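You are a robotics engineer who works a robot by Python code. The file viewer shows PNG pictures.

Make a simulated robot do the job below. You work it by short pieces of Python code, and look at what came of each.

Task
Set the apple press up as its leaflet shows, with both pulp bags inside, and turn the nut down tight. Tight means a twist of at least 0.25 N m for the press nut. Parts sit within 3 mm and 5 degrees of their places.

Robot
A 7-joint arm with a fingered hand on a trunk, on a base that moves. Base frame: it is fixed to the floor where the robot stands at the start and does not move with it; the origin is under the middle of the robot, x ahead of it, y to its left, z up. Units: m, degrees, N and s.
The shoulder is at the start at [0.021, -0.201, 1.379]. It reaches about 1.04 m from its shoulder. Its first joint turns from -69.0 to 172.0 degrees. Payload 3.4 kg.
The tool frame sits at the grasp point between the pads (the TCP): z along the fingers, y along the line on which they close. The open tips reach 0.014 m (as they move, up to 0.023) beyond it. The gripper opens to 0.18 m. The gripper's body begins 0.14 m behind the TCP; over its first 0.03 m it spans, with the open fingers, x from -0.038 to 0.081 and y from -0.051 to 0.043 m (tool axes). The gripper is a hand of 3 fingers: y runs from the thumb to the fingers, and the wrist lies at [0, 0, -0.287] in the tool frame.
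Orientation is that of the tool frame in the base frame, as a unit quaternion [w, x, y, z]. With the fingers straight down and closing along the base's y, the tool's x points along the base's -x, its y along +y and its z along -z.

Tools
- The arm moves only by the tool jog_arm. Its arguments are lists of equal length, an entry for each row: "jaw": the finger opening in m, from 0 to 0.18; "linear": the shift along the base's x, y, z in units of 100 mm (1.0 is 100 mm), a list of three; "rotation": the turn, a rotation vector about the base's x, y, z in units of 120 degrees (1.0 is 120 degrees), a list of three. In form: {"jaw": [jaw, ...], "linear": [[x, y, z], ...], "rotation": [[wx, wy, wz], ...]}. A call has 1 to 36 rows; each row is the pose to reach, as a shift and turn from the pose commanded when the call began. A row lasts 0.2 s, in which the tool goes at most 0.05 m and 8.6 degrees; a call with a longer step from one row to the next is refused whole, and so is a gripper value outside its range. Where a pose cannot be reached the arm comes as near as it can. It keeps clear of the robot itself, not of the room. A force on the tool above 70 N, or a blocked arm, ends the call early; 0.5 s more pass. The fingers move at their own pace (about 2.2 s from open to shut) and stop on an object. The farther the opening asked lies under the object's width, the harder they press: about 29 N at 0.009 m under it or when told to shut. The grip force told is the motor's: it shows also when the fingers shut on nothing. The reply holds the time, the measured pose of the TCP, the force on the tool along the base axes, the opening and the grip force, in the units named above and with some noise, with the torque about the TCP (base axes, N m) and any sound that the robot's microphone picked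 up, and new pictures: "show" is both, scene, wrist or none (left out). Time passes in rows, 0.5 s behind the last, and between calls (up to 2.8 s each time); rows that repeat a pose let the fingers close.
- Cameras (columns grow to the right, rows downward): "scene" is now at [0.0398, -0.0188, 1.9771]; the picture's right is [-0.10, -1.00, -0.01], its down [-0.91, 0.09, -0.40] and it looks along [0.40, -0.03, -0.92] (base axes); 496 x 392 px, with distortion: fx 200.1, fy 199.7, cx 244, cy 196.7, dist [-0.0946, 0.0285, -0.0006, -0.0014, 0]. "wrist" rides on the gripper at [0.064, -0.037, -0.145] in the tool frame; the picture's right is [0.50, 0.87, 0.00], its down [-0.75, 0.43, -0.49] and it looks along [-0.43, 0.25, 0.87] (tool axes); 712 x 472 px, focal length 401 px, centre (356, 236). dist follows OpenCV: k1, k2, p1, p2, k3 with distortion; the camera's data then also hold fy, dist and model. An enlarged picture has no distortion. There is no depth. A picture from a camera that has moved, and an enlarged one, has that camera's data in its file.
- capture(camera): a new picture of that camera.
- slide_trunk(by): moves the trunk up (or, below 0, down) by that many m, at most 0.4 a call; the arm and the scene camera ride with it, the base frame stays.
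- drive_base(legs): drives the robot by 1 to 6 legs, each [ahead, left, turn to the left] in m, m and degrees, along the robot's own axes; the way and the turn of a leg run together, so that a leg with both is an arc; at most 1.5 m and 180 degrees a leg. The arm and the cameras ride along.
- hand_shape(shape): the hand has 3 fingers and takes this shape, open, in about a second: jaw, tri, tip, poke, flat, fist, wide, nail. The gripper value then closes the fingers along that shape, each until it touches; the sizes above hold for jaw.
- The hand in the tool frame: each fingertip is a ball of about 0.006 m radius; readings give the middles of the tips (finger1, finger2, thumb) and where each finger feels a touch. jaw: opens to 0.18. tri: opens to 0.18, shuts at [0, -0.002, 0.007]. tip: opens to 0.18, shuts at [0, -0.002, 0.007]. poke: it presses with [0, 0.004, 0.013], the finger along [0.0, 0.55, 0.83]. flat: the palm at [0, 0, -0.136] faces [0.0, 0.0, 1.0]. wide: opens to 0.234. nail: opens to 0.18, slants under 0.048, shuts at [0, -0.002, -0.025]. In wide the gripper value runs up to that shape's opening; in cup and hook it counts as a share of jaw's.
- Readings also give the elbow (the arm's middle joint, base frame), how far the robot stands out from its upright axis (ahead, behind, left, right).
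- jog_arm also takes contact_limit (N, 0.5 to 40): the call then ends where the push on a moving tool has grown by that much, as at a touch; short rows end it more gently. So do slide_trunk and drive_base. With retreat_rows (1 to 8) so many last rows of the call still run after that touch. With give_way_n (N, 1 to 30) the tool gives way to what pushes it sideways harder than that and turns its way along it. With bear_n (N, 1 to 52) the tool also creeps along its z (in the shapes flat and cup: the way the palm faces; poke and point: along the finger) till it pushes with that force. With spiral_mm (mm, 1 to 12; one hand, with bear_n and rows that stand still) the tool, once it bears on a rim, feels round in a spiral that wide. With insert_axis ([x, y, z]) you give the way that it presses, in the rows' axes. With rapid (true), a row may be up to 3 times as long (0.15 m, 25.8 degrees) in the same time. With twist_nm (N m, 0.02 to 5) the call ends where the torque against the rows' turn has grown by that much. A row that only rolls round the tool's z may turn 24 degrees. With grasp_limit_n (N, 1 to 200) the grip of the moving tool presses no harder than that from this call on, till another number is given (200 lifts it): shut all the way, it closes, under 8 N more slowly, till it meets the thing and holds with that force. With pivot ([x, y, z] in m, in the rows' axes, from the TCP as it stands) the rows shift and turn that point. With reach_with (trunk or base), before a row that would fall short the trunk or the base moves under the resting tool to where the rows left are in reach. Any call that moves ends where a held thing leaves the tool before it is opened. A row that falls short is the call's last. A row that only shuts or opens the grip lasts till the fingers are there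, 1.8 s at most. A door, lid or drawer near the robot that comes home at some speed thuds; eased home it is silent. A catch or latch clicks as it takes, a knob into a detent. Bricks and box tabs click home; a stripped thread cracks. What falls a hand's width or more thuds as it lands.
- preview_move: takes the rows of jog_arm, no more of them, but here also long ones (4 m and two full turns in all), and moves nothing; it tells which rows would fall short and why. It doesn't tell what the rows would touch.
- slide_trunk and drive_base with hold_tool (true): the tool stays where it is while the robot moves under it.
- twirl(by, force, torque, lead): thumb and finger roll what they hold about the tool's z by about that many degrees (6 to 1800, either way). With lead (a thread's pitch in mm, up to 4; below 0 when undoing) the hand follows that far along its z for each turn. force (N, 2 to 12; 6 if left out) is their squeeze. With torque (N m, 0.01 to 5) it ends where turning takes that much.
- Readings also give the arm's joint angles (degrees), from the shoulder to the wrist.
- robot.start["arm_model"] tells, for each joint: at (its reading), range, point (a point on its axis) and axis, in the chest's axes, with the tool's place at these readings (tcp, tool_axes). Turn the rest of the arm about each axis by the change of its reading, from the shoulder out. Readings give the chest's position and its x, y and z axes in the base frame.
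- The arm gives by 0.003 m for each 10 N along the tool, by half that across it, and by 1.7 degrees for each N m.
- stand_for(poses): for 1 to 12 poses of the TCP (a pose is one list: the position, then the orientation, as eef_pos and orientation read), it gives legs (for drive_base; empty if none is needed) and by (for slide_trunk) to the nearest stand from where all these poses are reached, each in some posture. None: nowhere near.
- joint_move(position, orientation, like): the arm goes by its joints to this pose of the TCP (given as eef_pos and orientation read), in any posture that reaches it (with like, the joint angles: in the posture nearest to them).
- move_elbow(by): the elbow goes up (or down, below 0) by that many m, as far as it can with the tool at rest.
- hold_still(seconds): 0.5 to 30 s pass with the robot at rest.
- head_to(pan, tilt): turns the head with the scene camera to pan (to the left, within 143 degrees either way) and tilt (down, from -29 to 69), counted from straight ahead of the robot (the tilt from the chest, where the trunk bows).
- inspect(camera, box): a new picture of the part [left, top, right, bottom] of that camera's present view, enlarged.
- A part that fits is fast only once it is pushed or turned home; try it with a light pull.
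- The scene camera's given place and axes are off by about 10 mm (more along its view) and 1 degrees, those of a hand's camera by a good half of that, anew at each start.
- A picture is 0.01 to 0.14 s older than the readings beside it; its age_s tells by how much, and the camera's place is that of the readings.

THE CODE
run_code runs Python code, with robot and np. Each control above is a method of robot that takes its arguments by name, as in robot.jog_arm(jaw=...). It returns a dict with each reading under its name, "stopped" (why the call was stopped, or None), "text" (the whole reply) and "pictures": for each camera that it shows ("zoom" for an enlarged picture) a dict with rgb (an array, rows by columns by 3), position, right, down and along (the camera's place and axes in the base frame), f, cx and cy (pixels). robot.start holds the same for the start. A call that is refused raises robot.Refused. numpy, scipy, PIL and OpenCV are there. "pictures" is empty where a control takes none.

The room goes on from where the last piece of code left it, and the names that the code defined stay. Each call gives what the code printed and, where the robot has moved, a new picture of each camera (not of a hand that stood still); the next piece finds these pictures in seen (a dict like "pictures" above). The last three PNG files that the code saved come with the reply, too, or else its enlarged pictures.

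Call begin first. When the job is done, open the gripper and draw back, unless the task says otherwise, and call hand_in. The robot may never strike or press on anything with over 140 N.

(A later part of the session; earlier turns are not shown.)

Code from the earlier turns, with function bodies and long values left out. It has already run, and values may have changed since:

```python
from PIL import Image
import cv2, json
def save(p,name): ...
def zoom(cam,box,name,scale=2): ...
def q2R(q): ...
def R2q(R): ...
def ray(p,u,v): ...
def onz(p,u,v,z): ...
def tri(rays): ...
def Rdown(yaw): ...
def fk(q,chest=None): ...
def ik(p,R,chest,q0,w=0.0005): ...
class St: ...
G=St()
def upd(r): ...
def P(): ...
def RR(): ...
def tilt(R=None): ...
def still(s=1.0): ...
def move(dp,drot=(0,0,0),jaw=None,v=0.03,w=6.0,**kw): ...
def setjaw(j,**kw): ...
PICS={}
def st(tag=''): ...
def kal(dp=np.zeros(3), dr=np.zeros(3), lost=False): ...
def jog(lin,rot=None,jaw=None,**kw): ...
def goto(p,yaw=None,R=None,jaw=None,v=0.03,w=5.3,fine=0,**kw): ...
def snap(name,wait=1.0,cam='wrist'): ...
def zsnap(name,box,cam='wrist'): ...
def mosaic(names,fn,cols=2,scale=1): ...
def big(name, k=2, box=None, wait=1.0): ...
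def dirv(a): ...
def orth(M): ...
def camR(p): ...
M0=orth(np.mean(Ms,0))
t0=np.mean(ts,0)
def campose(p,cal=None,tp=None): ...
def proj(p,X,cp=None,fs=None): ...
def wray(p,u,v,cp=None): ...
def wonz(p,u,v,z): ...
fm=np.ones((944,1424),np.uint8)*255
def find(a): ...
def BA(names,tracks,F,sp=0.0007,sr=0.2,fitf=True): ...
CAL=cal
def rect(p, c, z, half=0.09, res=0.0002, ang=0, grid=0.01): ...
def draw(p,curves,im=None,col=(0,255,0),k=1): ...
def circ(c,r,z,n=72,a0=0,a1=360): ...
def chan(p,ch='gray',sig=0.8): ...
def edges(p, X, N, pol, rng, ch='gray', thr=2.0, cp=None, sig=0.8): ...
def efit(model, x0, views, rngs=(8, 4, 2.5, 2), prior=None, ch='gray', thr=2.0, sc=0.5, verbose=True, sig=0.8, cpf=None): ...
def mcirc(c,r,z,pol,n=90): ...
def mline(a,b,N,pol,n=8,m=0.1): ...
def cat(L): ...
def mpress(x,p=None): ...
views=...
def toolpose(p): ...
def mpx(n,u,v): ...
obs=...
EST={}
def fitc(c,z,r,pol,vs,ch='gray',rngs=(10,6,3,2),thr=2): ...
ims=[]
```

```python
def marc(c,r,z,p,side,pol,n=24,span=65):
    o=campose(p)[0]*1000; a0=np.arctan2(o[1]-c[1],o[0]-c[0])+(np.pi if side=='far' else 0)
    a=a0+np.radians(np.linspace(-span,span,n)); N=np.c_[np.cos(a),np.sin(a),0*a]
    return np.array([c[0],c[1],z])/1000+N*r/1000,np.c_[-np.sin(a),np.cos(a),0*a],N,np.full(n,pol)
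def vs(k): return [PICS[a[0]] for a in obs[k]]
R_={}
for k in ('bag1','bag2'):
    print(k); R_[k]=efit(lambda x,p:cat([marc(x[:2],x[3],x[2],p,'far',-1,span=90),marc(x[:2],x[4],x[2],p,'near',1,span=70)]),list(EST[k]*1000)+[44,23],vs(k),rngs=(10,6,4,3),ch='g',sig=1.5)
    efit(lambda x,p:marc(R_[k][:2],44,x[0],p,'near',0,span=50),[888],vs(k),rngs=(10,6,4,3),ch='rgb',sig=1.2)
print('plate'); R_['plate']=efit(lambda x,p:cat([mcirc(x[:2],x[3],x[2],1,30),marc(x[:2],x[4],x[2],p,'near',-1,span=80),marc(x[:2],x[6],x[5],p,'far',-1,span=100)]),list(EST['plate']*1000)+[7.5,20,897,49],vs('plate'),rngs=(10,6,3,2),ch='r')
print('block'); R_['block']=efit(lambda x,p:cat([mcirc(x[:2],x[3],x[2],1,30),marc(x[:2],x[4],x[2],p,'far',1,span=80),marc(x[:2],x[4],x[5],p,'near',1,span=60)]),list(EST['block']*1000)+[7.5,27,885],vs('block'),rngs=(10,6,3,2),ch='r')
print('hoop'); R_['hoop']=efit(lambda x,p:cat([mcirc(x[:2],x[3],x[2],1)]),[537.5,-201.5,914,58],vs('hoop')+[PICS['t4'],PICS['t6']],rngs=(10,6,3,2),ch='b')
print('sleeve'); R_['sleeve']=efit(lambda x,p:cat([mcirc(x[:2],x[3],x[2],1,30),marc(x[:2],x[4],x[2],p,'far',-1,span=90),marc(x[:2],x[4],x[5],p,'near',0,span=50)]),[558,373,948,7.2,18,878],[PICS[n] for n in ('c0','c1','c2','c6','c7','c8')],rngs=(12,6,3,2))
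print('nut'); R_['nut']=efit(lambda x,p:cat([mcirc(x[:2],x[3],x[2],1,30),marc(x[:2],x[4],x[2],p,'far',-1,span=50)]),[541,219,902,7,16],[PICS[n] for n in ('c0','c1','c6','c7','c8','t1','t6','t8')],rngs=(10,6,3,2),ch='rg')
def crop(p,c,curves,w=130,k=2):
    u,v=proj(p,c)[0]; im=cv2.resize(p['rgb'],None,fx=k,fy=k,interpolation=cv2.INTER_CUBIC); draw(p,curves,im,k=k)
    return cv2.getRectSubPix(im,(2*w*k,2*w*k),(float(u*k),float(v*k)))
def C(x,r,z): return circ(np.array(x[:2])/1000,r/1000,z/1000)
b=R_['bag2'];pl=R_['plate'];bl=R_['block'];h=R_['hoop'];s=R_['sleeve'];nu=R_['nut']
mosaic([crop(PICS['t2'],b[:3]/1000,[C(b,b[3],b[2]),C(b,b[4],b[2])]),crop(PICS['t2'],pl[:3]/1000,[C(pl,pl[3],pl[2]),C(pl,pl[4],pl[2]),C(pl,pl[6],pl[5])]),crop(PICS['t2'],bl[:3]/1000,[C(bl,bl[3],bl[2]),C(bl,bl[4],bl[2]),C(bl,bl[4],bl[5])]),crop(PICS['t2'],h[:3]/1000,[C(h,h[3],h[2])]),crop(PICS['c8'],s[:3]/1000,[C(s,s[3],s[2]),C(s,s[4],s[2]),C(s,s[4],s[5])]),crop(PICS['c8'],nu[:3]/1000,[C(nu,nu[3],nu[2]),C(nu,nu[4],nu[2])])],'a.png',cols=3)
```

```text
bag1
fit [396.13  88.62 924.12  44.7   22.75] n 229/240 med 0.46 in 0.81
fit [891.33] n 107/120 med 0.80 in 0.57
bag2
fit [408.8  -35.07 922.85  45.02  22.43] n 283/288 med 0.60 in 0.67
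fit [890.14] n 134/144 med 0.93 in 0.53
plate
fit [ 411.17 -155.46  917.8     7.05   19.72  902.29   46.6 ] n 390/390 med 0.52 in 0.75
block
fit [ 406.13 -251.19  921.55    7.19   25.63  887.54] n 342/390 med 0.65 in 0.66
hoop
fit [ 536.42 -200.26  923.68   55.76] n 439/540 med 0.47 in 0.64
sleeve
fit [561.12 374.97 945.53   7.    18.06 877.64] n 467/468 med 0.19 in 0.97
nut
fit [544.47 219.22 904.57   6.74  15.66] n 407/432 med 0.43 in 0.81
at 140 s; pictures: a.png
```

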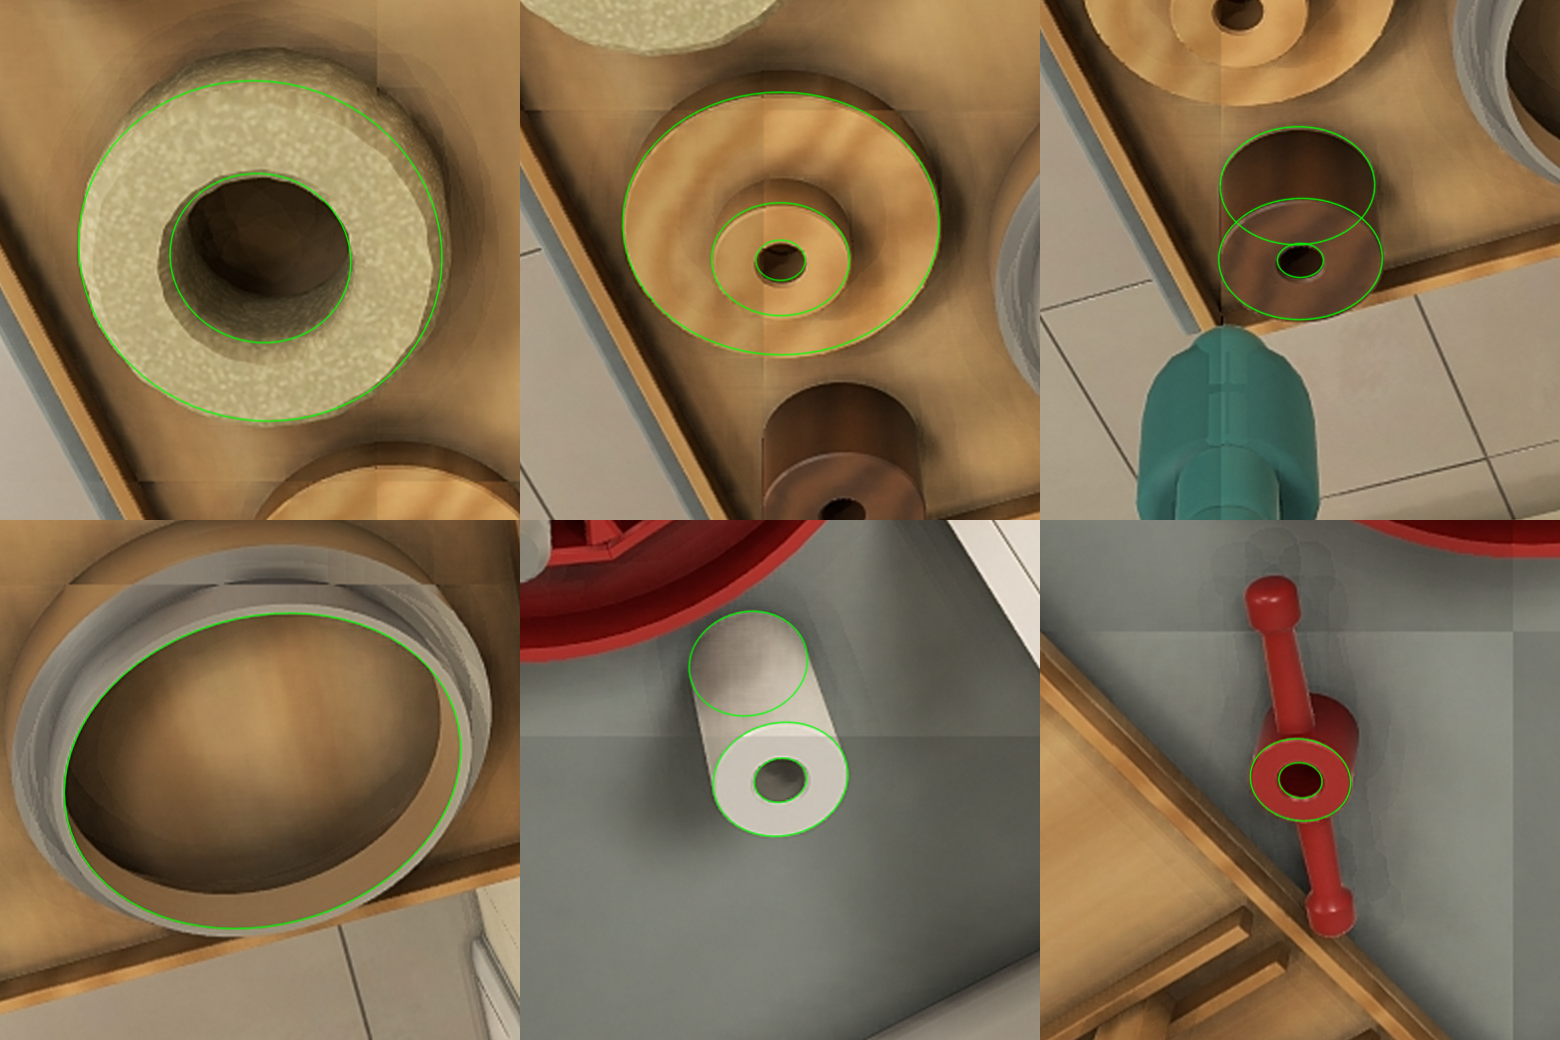

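```python
X,e=tri([mpx('t8',1513,928),mpx('t1',711,299),mpx('t6',1349,446),mpx('t5',266,532)]); print(X,e)
X2,e=tri([mpx('t8',1502,1013),mpx('t1',800,338),mpx('t6',1290,493),mpx('t5',184,538)]); print(X2,e)
X3,e=tri([mpx('t7',367,953),mpx('t5',143,259),mpx('t1',495,579)]); print(X3,e)
zt=X[2]
im=np.median([rect(PICS[v],[0.67,-0.05],zt,0.2,0.0003) for v in ('t7','t8','t1','t5','t6')],0).astype(np.uint8)
mosaic([rect(PICS[v],[0.67,-0.05],zt,0.2,0.0003)[450:900] for v in ('t7','t8')]+[im[450:900]],'a.png',cols=1)
```

```text
[0.605  0.106  1.0134] [0.0017199625020058102, 0.0011443599022229268, 0.0007360875154362263, 0.0008185470618396957]
[0.6742 0.1128 1.0136] [0.0013377493462157575, 0.0009912110580941518, 0.0011766680503190836, 0.001482433534547261]
[ 0.6091 -0.1749  1.0495] [0.02259255395891784, 0.014891363064454138, 0.01196266134194473]
at 140 s; pictures: a.png
```

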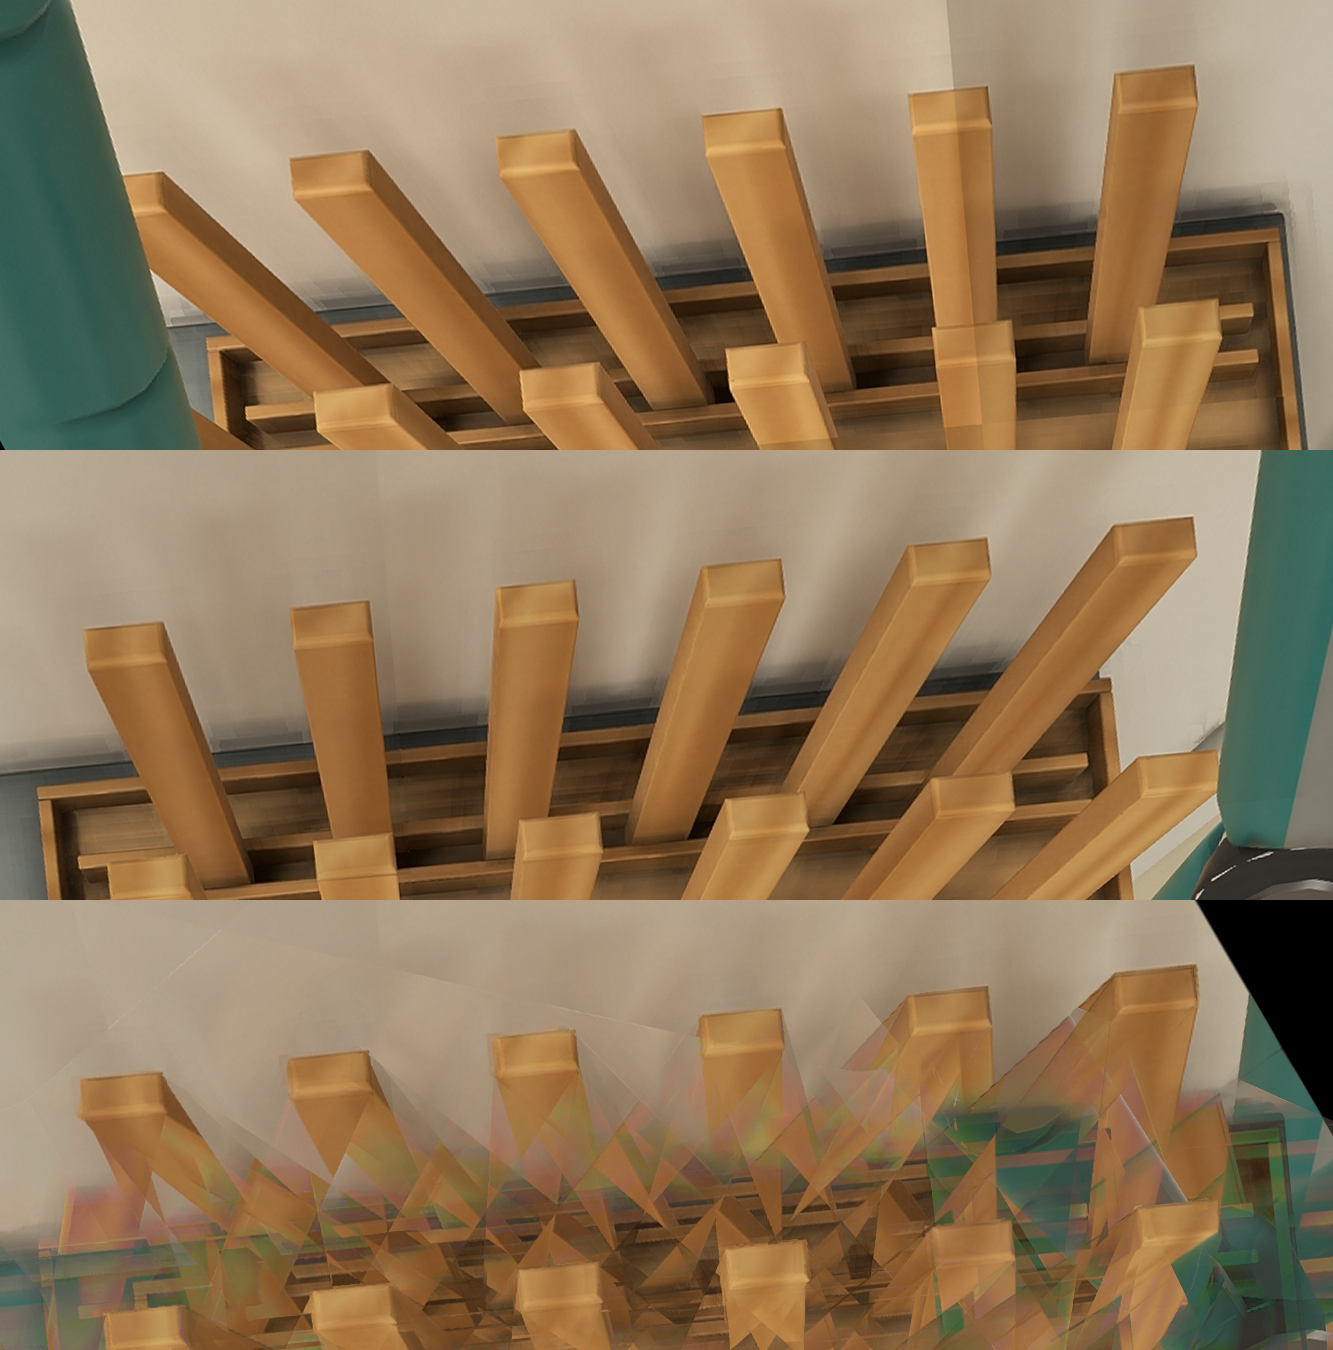

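```python
goto([0.45,0.1,1.2],60)
ims=[]
for sh in ('tip','tri','jaw','nail'):
    upd(robot.hand_shape(shape=sh)); G.jaw=0.18
    for j in (0.13,0.092,0.05,0.036,0.024,0.012):
        setjaw(j); still(0.8); print(sh,j,G.r['finger_gap'],G.r['fingertips'])
        if j in (0.092,0.012):
            ims.append(robot.capture(camera='wrist')['pictures']['wrist']['rgb'])
            ims.append(cv2.resize(robot.inspect(camera='scene',box=[230,125,306,185])['pictures']['zoom']['rgb'],(597,472)))
mosaic(ims,'a.png',cols=4,scale=0.7)
```

```text
tip 0.13 0.1299 [[0.0619, 0.0358, 0.0073], [-0.0615, 0.036, 0.0072], [0.0005, -0.0716, 0.0072]]
tip 0.092 0.0916 [[0.0446, 0.0258, 0.0069], [-0.044, 0.0259, 0.0067], [0.0003, -0.0521, 0.0072]]
tip 0.05 0.0493 [[0.0265, 0.016, 0.0077], [-0.0273, 0.0161, 0.0088], [-0.0004, -0.0313, 0.007]]
tip 0.036 0.0355 [[0.0208, 0.012, 0.007], [-0.021, 0.012, 0.007], [-0.0001, -0.0244, 0.0063]]
tip 0.024 0.0244 [[0.016, 0.0093, 0.0075], [-0.0159, 0.0086, 0.0062], [0.0004, -0.0192, 0.0069]]
tip 0.012 0.0123 [[0.0111, 0.0059, 0.0069], [-0.0112, 0.0062, 0.0068], [-0.0001, -0.0115, 0.0075]]
tri 0.13 0.1292 [[0.0619, 0.0359, 0.0073], [-0.062, 0.0361, 0.0066], [0.0004, -0.0709, 0.0071]]
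tri 0.092 0.0918 [[0.0456, 0.0258, 0.0079], [-0.0452, 0.026, 0.0076], [-0.0002, -0.0521, 0.0065]]
tri 0.05 0.051 [[0.0265, 0.0159, 0.0069], [-0.0275, 0.0163, 0.0077], [-0.0001, -0.0325, 0.0066]]
tri 0.036 0.0362 [[0.0205, 0.0125, 0.0064], [-0.0219, 0.0123, 0.0077], [-0.0003, -0.0243, 0.007]]
tri 0.024 0.026 [[0.0158, 0.0092, 0.0069], [-0.0155, 0.0089, 0.0076], [0.0003, -0.0175, 0.007]]
tri 0.012 0.0118 [[0.0109, 0.006, 0.0075], [-0.0104, 0.006, 0.007], [0.0004, -0.011, 0.0069]]
jaw 0.13 0.129 [[0.0601, 0.0348, 0.0071], [-0.0623, 0.0361, 0.0071], [0.0007, -0.0708, 0.007]]
jaw 0.092 0.0922 [[0.0465, 0.0267, 0.007], [-0.0446, 0.0258, 0.0074], [0.0001, -0.0534, 0.0077]]
jaw 0.05 0.0493 [[0.0271, 0.0161, 0.0068], [-0.0266, 0.0146, 0.008], [-0.0006, -0.032, 0.0072]]
jaw 0.036 0.0361 [[0.0218, 0.0115, 0.0069], [-0.0211, 0.0121, 0.0067], [0.0009, -0.0238, 0.0077]]
jaw 0.024 0.0235 [[0.0158, 0.009, 0.0081], [-0.0163, 0.0099, 0.0076], [0.0001, -0.0194, 0.0074]]
jaw 0.012 0.0115 [[0.0102, 0.0062, 0.0073], [-0.0101, 0.0058, 0.0083], [-0.0002, -0.0118, 0.0071]]
nail 0.13 0.1291 [[0.0607, 0.0368, 0.007], [-0.0617, 0.036, 0.007], [0.0004, -0.0709, 0.007]]
nail 0.092 0.0916 [[0.0458, 0.026, 0.0073], [-0.0445, 0.0264, 0.0073], [0.0002, -0.0526, 0.0071]]
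nail 0.05 0.0501 [[0.0273, 0.0158, -0.0218], [-0.0273, 0.0158, -0.0221], [0.0, -0.031, -0.0219]]
nail 0.036 0.0359 [[0.0217, 0.0123, -0.0255], [-0.0203, 0.0117, -0.0243], [-0.0005, -0.0241, -0.025]]
nail 0.024 0.0243 [[0.0151, 0.009, -0.0245], [-0.0161, 0.009, -0.0254], [0.0005, -0.0176, -0.0244]]
nail 0.012 0.0122 [[0.0116, 0.0059, -0.0255], [-0.0111, 0.0063, -0.0248], [0.0001, -0.0124, -0.0251]]
at 199 s; pictures: scene, wrist, a.png
```

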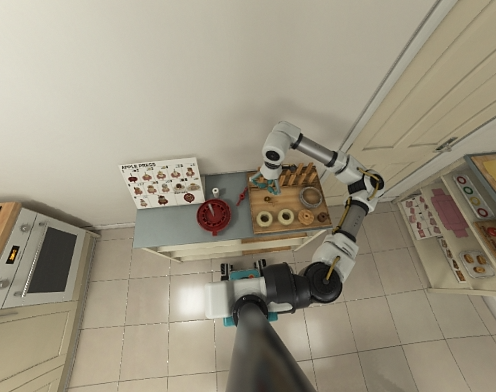

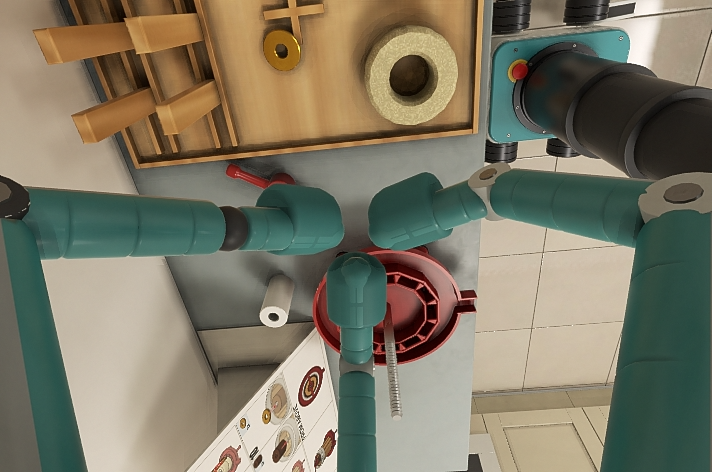

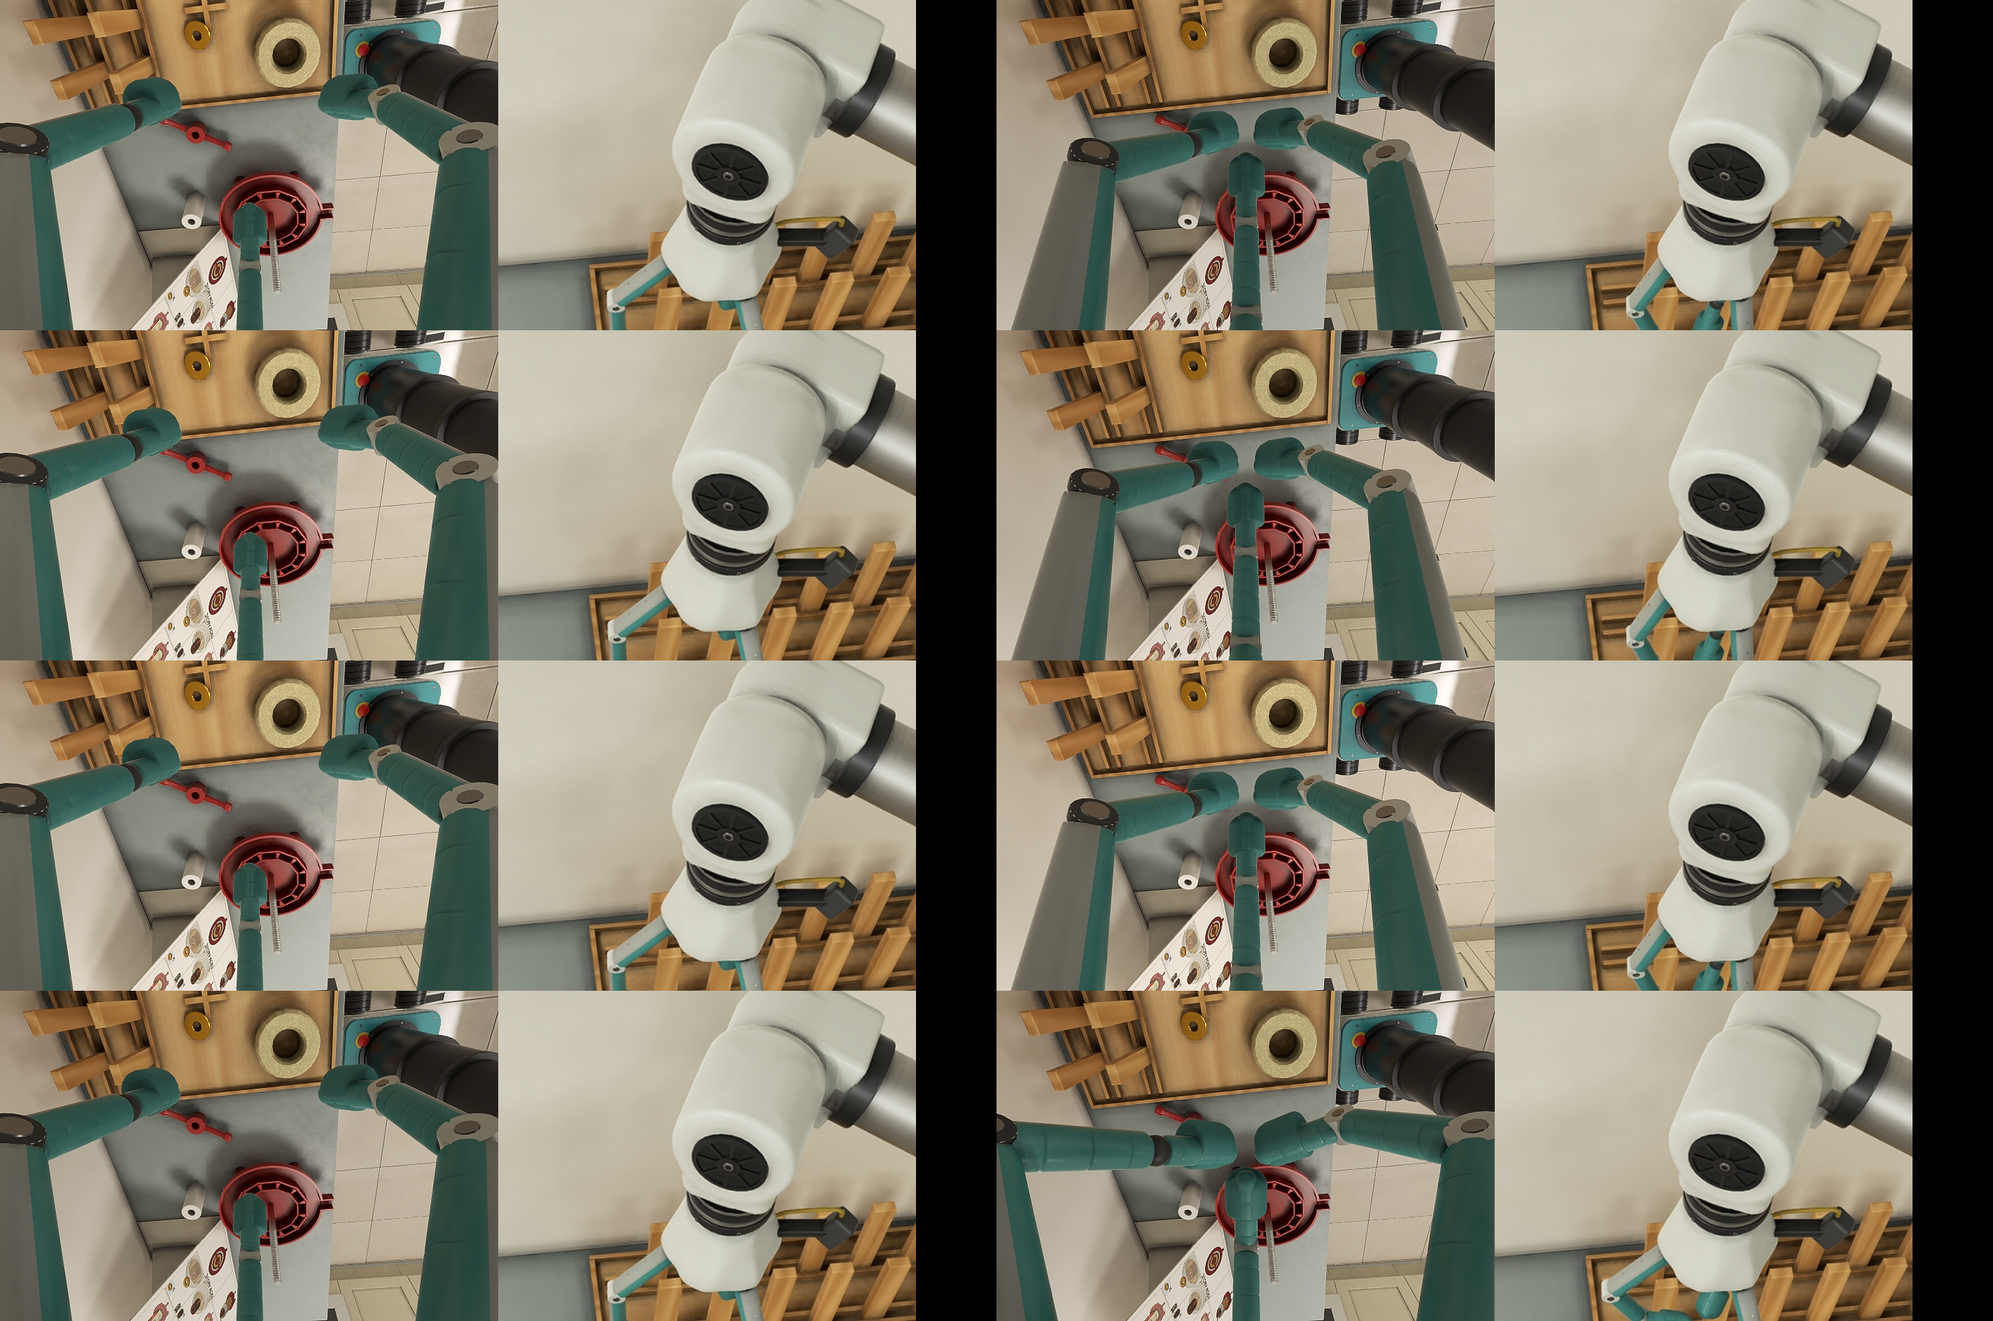

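```python
upd(robot.hand_shape(shape='tip')); G.jaw=0.18
goto([0.45,0.1,1.2],150)
def thumbview(p,res=0.0002):
    ys=np.arange(-0.125,0.015,res); zs=np.arange(-0.115,0.025,res); Y,Z=np.meshgrid(ys,zs)
    X=np.c_[np.zeros(Y.size),Y.ravel(),Z.ravel()]
    uv=proj(p,X,cp=(CAL['t'],CAL['M'])).reshape(Y.shape+(2,)).astype(np.float32)
    im=cv2.remap(p['rgb'],uv[...,0],uv[...,1],cv2.INTER_LINEAR)
    for a in np.arange(-0.12,0.011,0.01):
        i=int((a+0.125)/res); cv2.line(im,(i,0),(i,699),(255,255,0) if abs(round(a*100))%5==0 else (90,90,255),1)
    for a in np.arange(-0.11,0.021,0.01):
        i=int((a+0.115)/res); cv2.line(im,(0,i),(699,i),(255,255,0) if abs(round(a*100))%5==0 else (90,90,255),1)
    y,z=G.r['fingertips'][2][1:]; cv2.circle(im,(int((y+0.125)/res),int((z+0.115)/res)),30,(255,0,0),1)
    return im
ims=[]
for j in (0.09,0.04,0.02):
    setjaw(j); p=big('h%d'%(j*1000)); ims.append(thumbview(p)); print(G.r['fingertips'])
mosaic(ims,'a.png',cols=3,scale=0.9); save(p,'b.png')
```

```text
[[0.044, 0.0265, 0.0074], [-0.0442, 0.0248, 0.0074], [0.0004, -0.0522, 0.0071]]
[[0.0232, 0.0126, 0.0069], [-0.0224, 0.0134, 0.0068], [-0.0006, -0.0259, 0.0071]]
[[0.014, 0.0082, 0.0066], [-0.0134, 0.0074, 0.0073], [-0.0006, -0.0171, 0.0064]]
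at 214 s; pictures: scene, wrist, a.png, b.png
```

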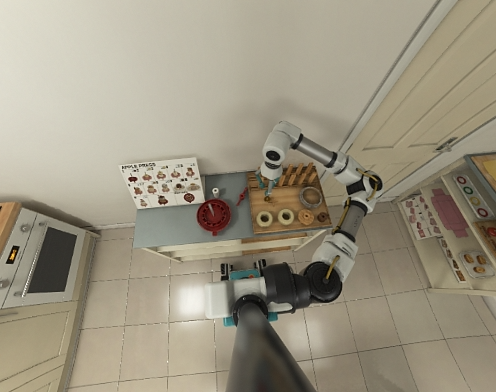

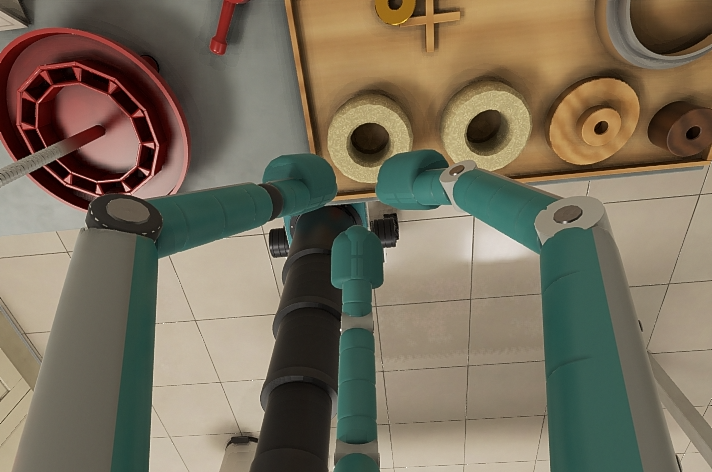

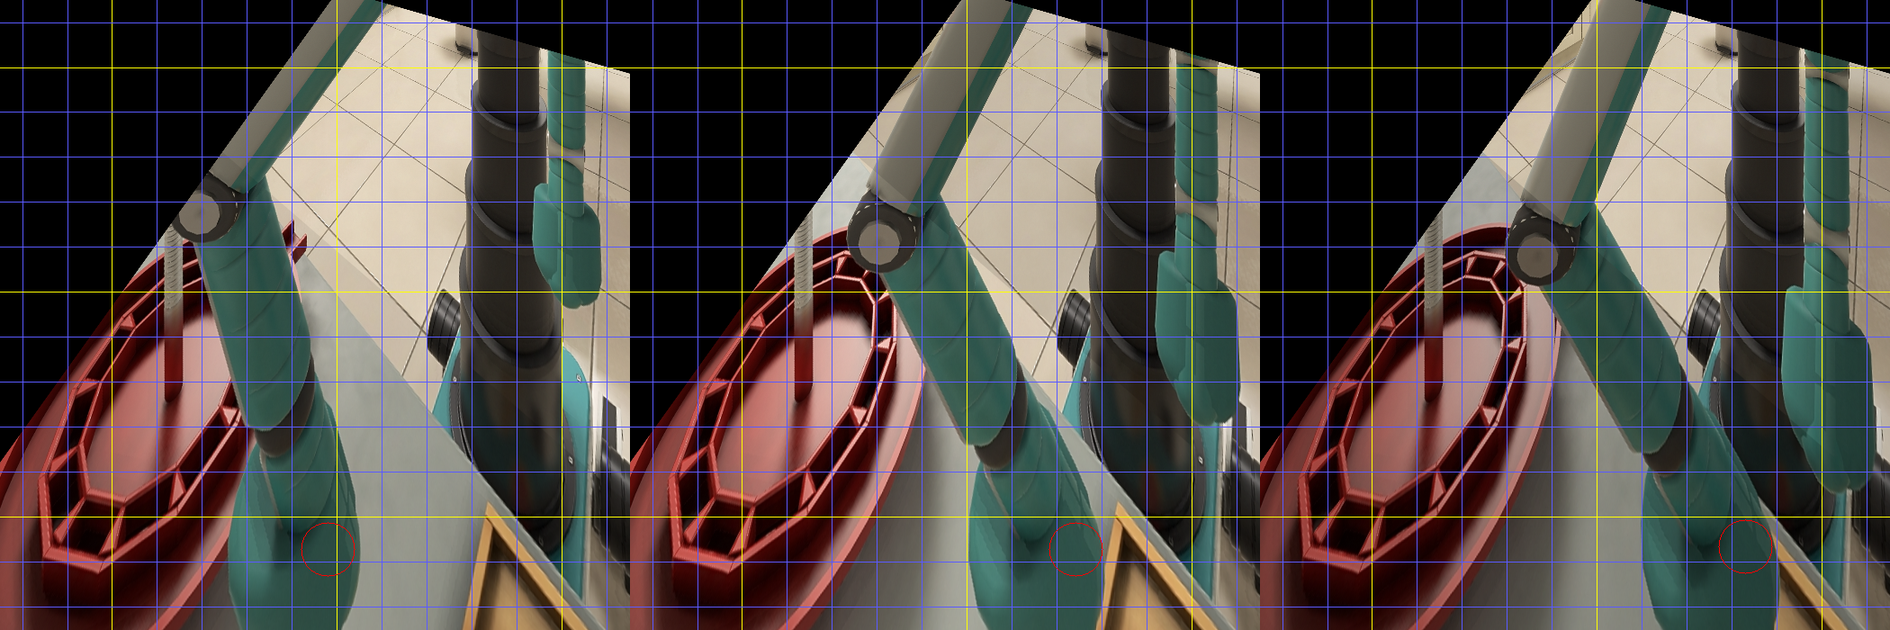

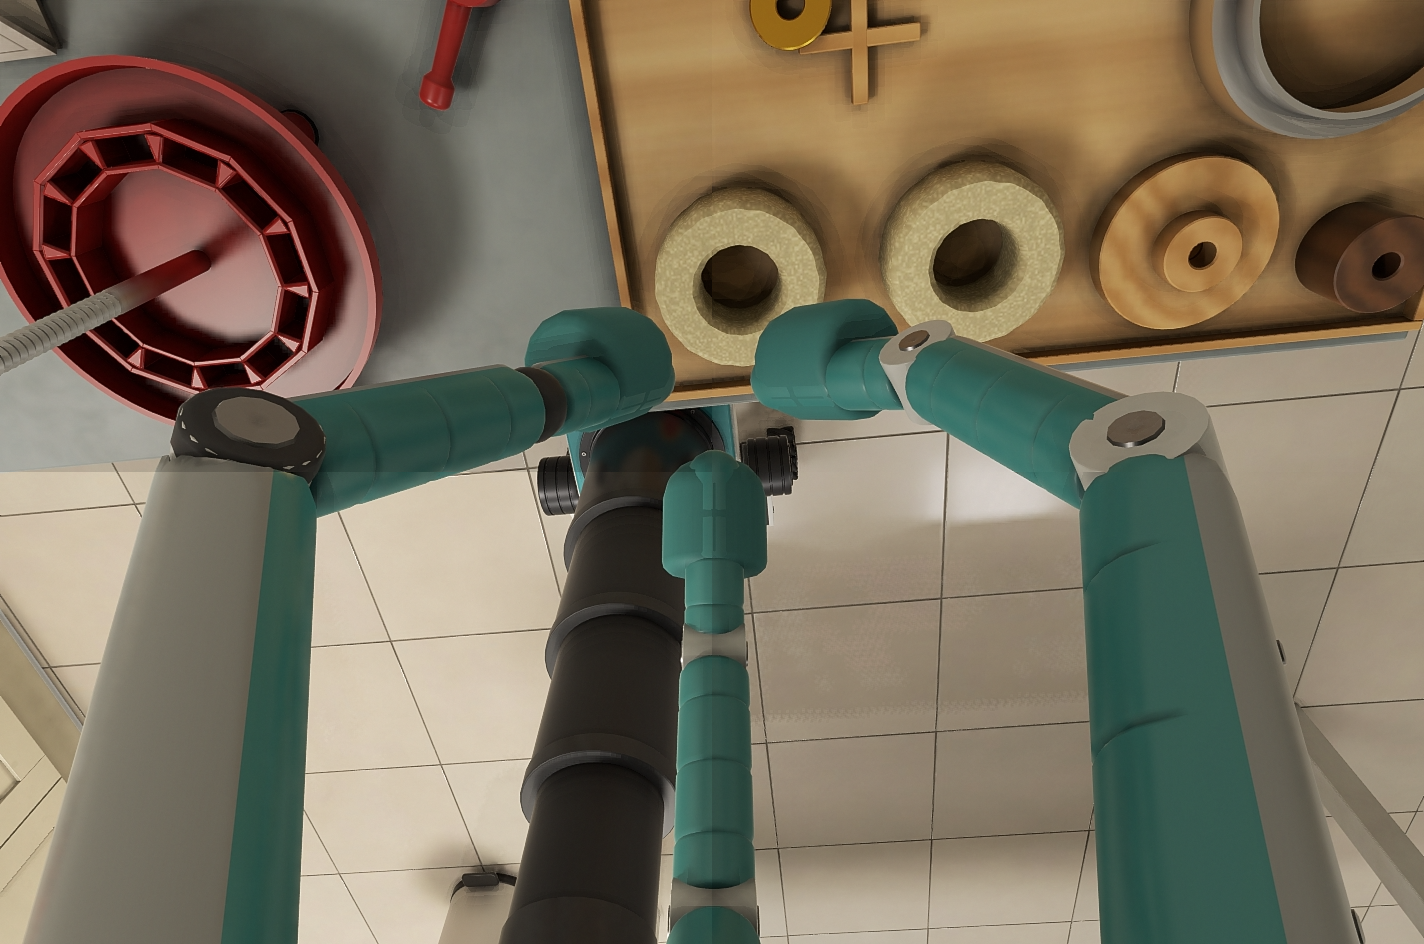

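```python
PC=np.array([413.1,377.1])
p=PICS['h20']
z=zsnap('z',[10,40,160,190]); 
im=cv2.resize(z['rgb'],None,fx=2,fy=2,interpolation=cv2.INTER_CUBIC); im=np.clip((im/255.)**0.7*255,0,255).astype(np.uint8)
def poly12(a,zz,ang=5.86):
    t=np.radians(ang+15+30*np.arange(13)); r=a/np.cos(np.radians(15)); return np.c_[PC[0]+r*np.cos(t),PC[1]+r*np.sin(t),np.full(13,zz)]/1000
draw(z,[C(PC,6,920),poly12(48.7,920),poly12(48.7,940.7)],im,k=2); Image.fromarray(im).save('a.png')
def mbox(c,ang,zt,w,t,p,L=60):
    # silhouette edges of an upright box
    o=campose(p)[0]*1000; ex=np.r_[dirv(ang),0]; ey=np.r_[dirv(ang+90),0]; c=np.array([c[0],c[1],zt]); ez=np.array([0,0,1.])
    fs=[(ex,t/2,ey,w/2),(ey,w/2,-ex,t/2),(-ex,t/2,-ey,w/2),(-ey,w/2,ex,t/2)]; vis=[(o-c-n*d)@n>0 for n,d,_,_ in fs]; out=[]
    for i,(n,d,u,h) in enumerate(fs):
        out.append(mline(c+n*d-u*h-ez*0.7,c+n*d+u*h-ez*0.7,n,0,6,0.15)); 
        if vis[i]: out[-1]=(out[-1][0]*0-5,)+out[-1][1:]
        e=c+n*d+u*h; out.append(mline(e-ez*3,e-ez*L,n+u,0,8))
        if vis[i]==vis[(i+1)%4]: out[-1]=(out[-1][0]*0-5,)+out[-1][1:]
    return cat(out)
ey=dirv(95.9)
ST=[]
for row,c in enumerate(([605,106],[675,112.8])):
    for i in range(6):
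        c0=np.array(c)-ey*62.3*i
        x=efit(lambda x,p:mbox(x[:2],x[3],x[2],23.6,11.6,p,40),[c0[0],c0[1],1013.4,5.9],[PICS[v] for v in ('t1','t5','t6','t7','t8')],rngs=(6,4,2.5),ch='rgb',prior=[3,3,3,1.5],thr=3)
        ST.append(x)
ST=np.array(ST)
```

```text
fit [ 605.71  105.49 1015.25    7.55] n 119/280 med 0.69 in 0.67
fit [ 612.23   43.62 1015.01    5.24] n 134/280 med 0.71 in 0.62
fit [ 618.5   -18.06 1015.14    5.77] n 137/280 med 0.68 in 0.66
fit [ 624.3   -79.43 1015.87    6.37] n 129/280 med 0.31 in 0.77
fit [ 631.53 -142.03 1014.89    4.75] n 107/280 med 0.51 in 0.69
fit [ 637.99 -203.81 1014.52    3.85] n 61/280 med 0.25 in 0.85
fit [ 675.3   112.58 1015.46    7.21] n 127/280 med 0.46 in 0.72
fit [ 681.72   50.82 1015.45    6.06] n 140/280 med 0.59 in 0.64
fit [ 687.81  -10.91 1015.77    6.35] n 140/280 med 0.71 in 0.59
fit [ 694.12  -72.44 1015.75    6.02] n 122/280 med 0.47 in 0.65
fit [ 701.7  -135.03 1014.55    4.19] n 90/280 med 0.42 in 0.98
fit [ 708.05 -196.9  1014.55    4.14] n 84/280 med 0.48 in 0.88
at 214 s; pictures: a.png
```

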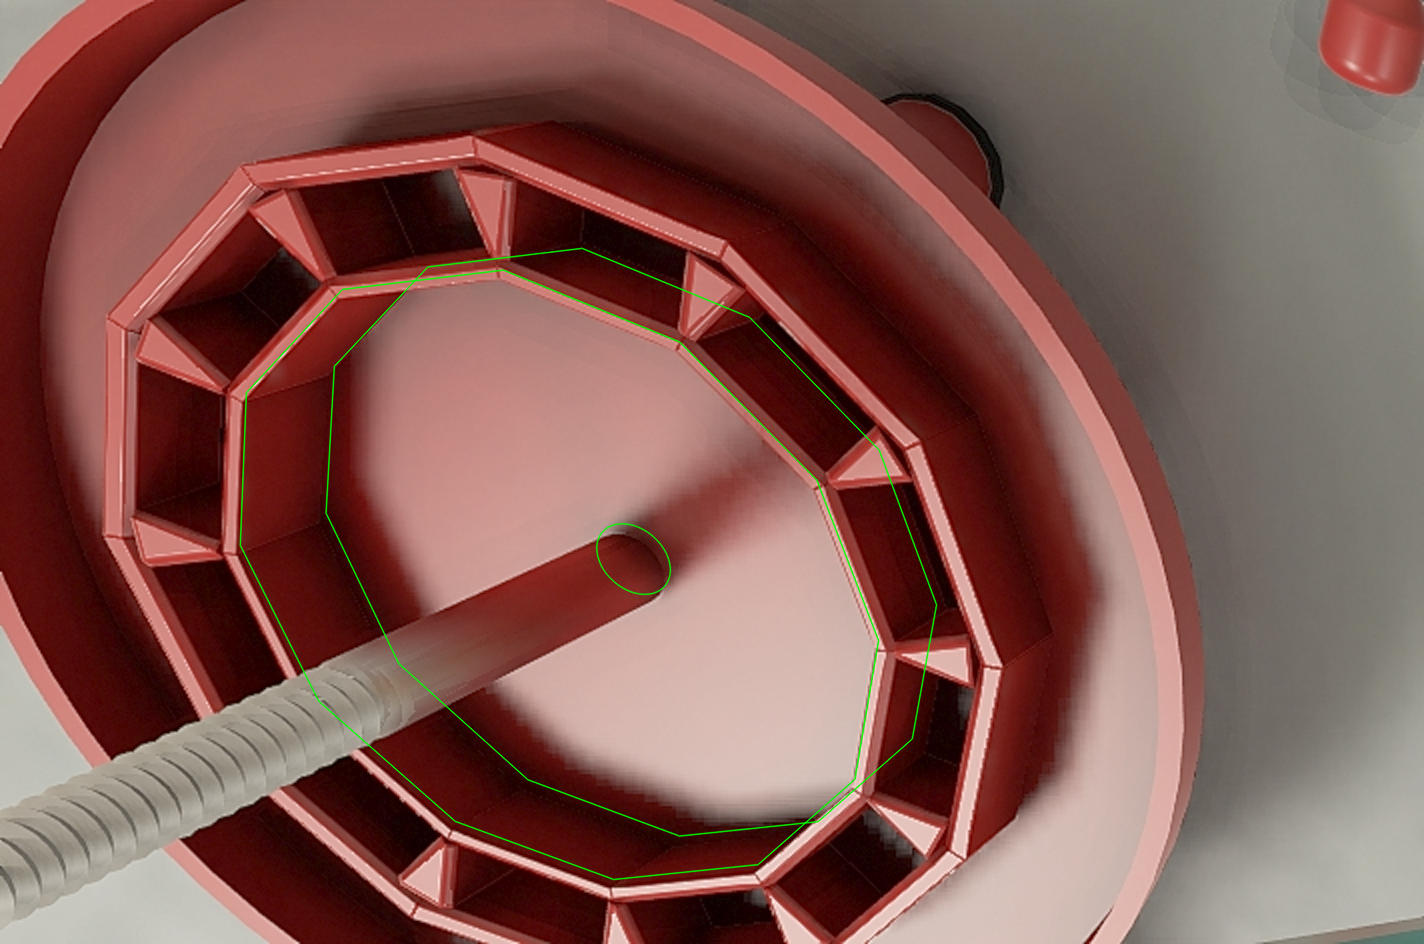

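```python
b=R_['bag1']
goto([b[0]/1000,b[1]/1000,1.0],186,jaw=0.112,fine=1); p=big('b1'); st()
x=efit(lambda x,p:cat([marc(x[:2],44.8,923.5,p,'far',-1,span=90),marc(x[:2],22.6,923.5,p,'near',1,span=70)]),b[:2],[p],rngs=(10,6,4,3),ch='g',sig=1.5)
goto([b[0]/1000,b[1]/1000,0.94],186,fine=1)
goto([b[0]/1000,b[1]/1000,0.918],186,contact_limit=4); st()
Image.fromarray(draw(p,[C(b,45,923.5),C(b,22.6,923.5)])).save('a.png')
```

```text
p [0.3946 0.0896 0.9997] yaw 186.2 tilt [ 0.01 -0.23] F [-0.05, 0.09, -0.08] T [-0.02, 0.0, 0.0] gap 0.113 gf 0.1 q [71, 51, -86, 118, -106, 87, -23]  
fit [396.45  90.28] n 47/48 med 0.63 in 0.66
 p [0.3968 0.0883 0.9192] yaw 186.1 tilt [ 0.01 -0.23] F [0.0, -0.3, -0.3] T [-0.02, -0.04, -0.01] gap 0.1135 gf 0.0 q [65, 49, -90, 112, -113, 79, -25]  {'touch': [[0.0513, 0.0272, 0.0066], None, None]}
at 222 s; pictures: scene, wrist, a.png
```

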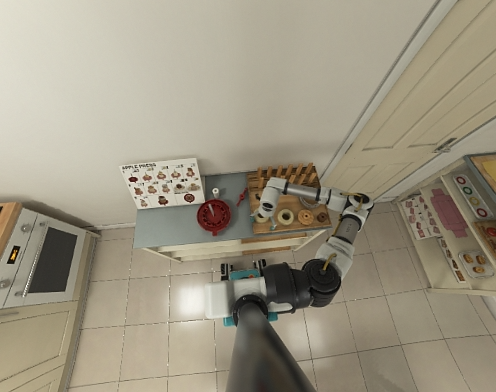

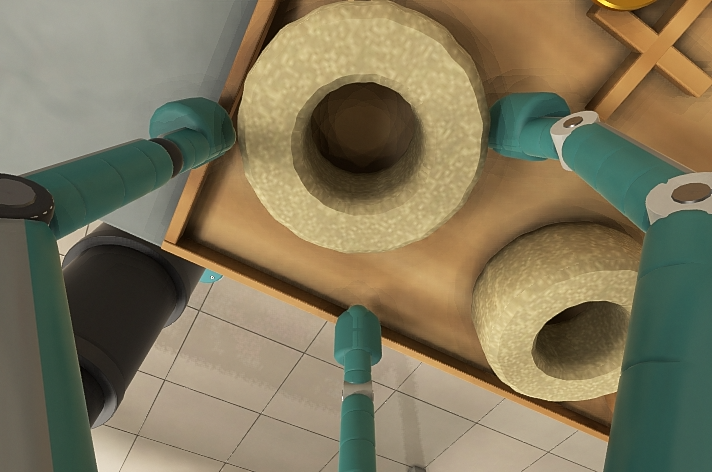

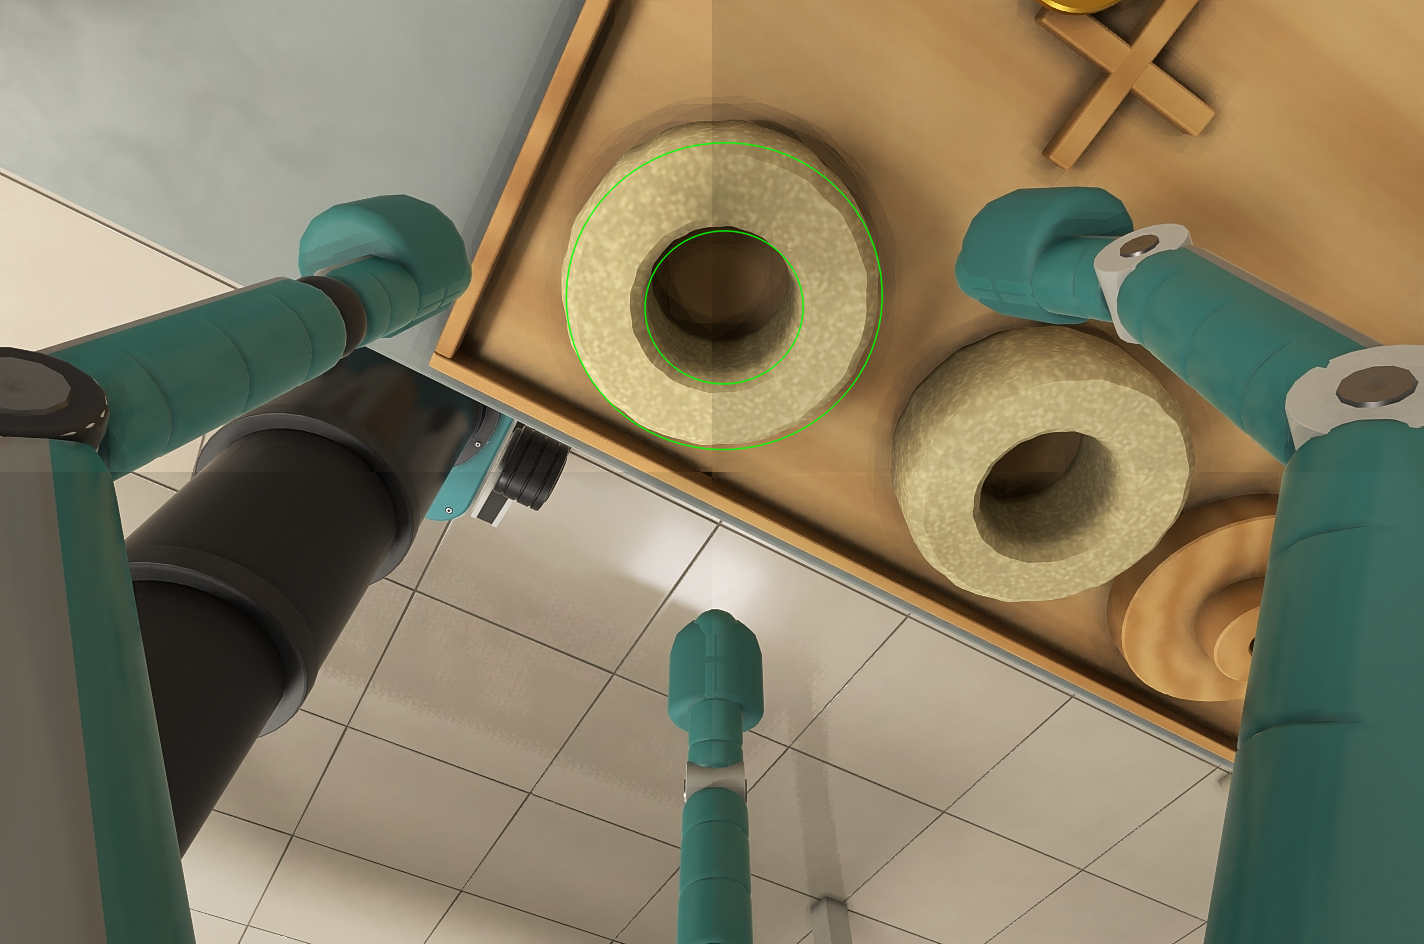

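```python
p=big('b2'); st()
print(wonz(p,2*355,2*143,0.9235),wonz(p,2*588,2*338,0.9235))
Image.fromarray(draw(p,[C(b,45,923.5),C(b,22.6,923.5),C(R_['bag2'],45,923.5),C(R_['bag2'],22.6,923.5)])).save('a.png')
print(G.r['text'])
```

```text
p [0.3968 0.088  0.9191] yaw 186.1 tilt [ 0.01 -0.23] F [0.66, -0.16, 0.54] T [-0.03, -0.02, -0.02] gap 0.1128 gf 0.1 q [65, 49, -90, 112, -113, 79, -25]  {'touch': [[0.05, 0.0275, 0.007], None, None]}
[0.4224 0.1088 0.9235] [ 0.4111 -0.0349  0.9235]
clock: 222.8
eef_pos: [0.3968, 0.088, 0.9191]
orientation: [0.002, 0.999, 0.053, 0.0]
contact_force: [0.9, -0.3, 0.5]
mean force: [0.66, -0.16, 0.54]
torque: [-0.03, -0.02, -0.02]
finger_gap: 0.1128
grasp_force: 0.1
shape: tip
fingertips: [[0.0536, 0.031, 0.0067], [-0.0538, 0.0311, 0.0083], [-0.0001, -0.0617, 0.0077]]
touch: [[0.05, 0.0275, 0.007], -, -]
joint angles: [64.7, 49.0, -90.0, 112.3, -113.2, 79.3, -24.9]
elbow: [0.3158, -0.245, 1.2877]
trunk travel left (down, up): [-0.51, 0.032]
robot x, y, heading: [-0.0003, 0.1958, 5.7]
stands out: [0.493, 0.273, 0.271, 0.545]
chest position: [0.0048, 0.1901, 1.4057]
chest axes: [[0.9951, 0.0989, -0.0032], [-0.0989, 0.9951, 0.0044], [0.0037, -0.0041, 1.0]]
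head pan, tilt: [-5.5, 66.3]
at 223 s; pictures: scene, wrist, a.png
```

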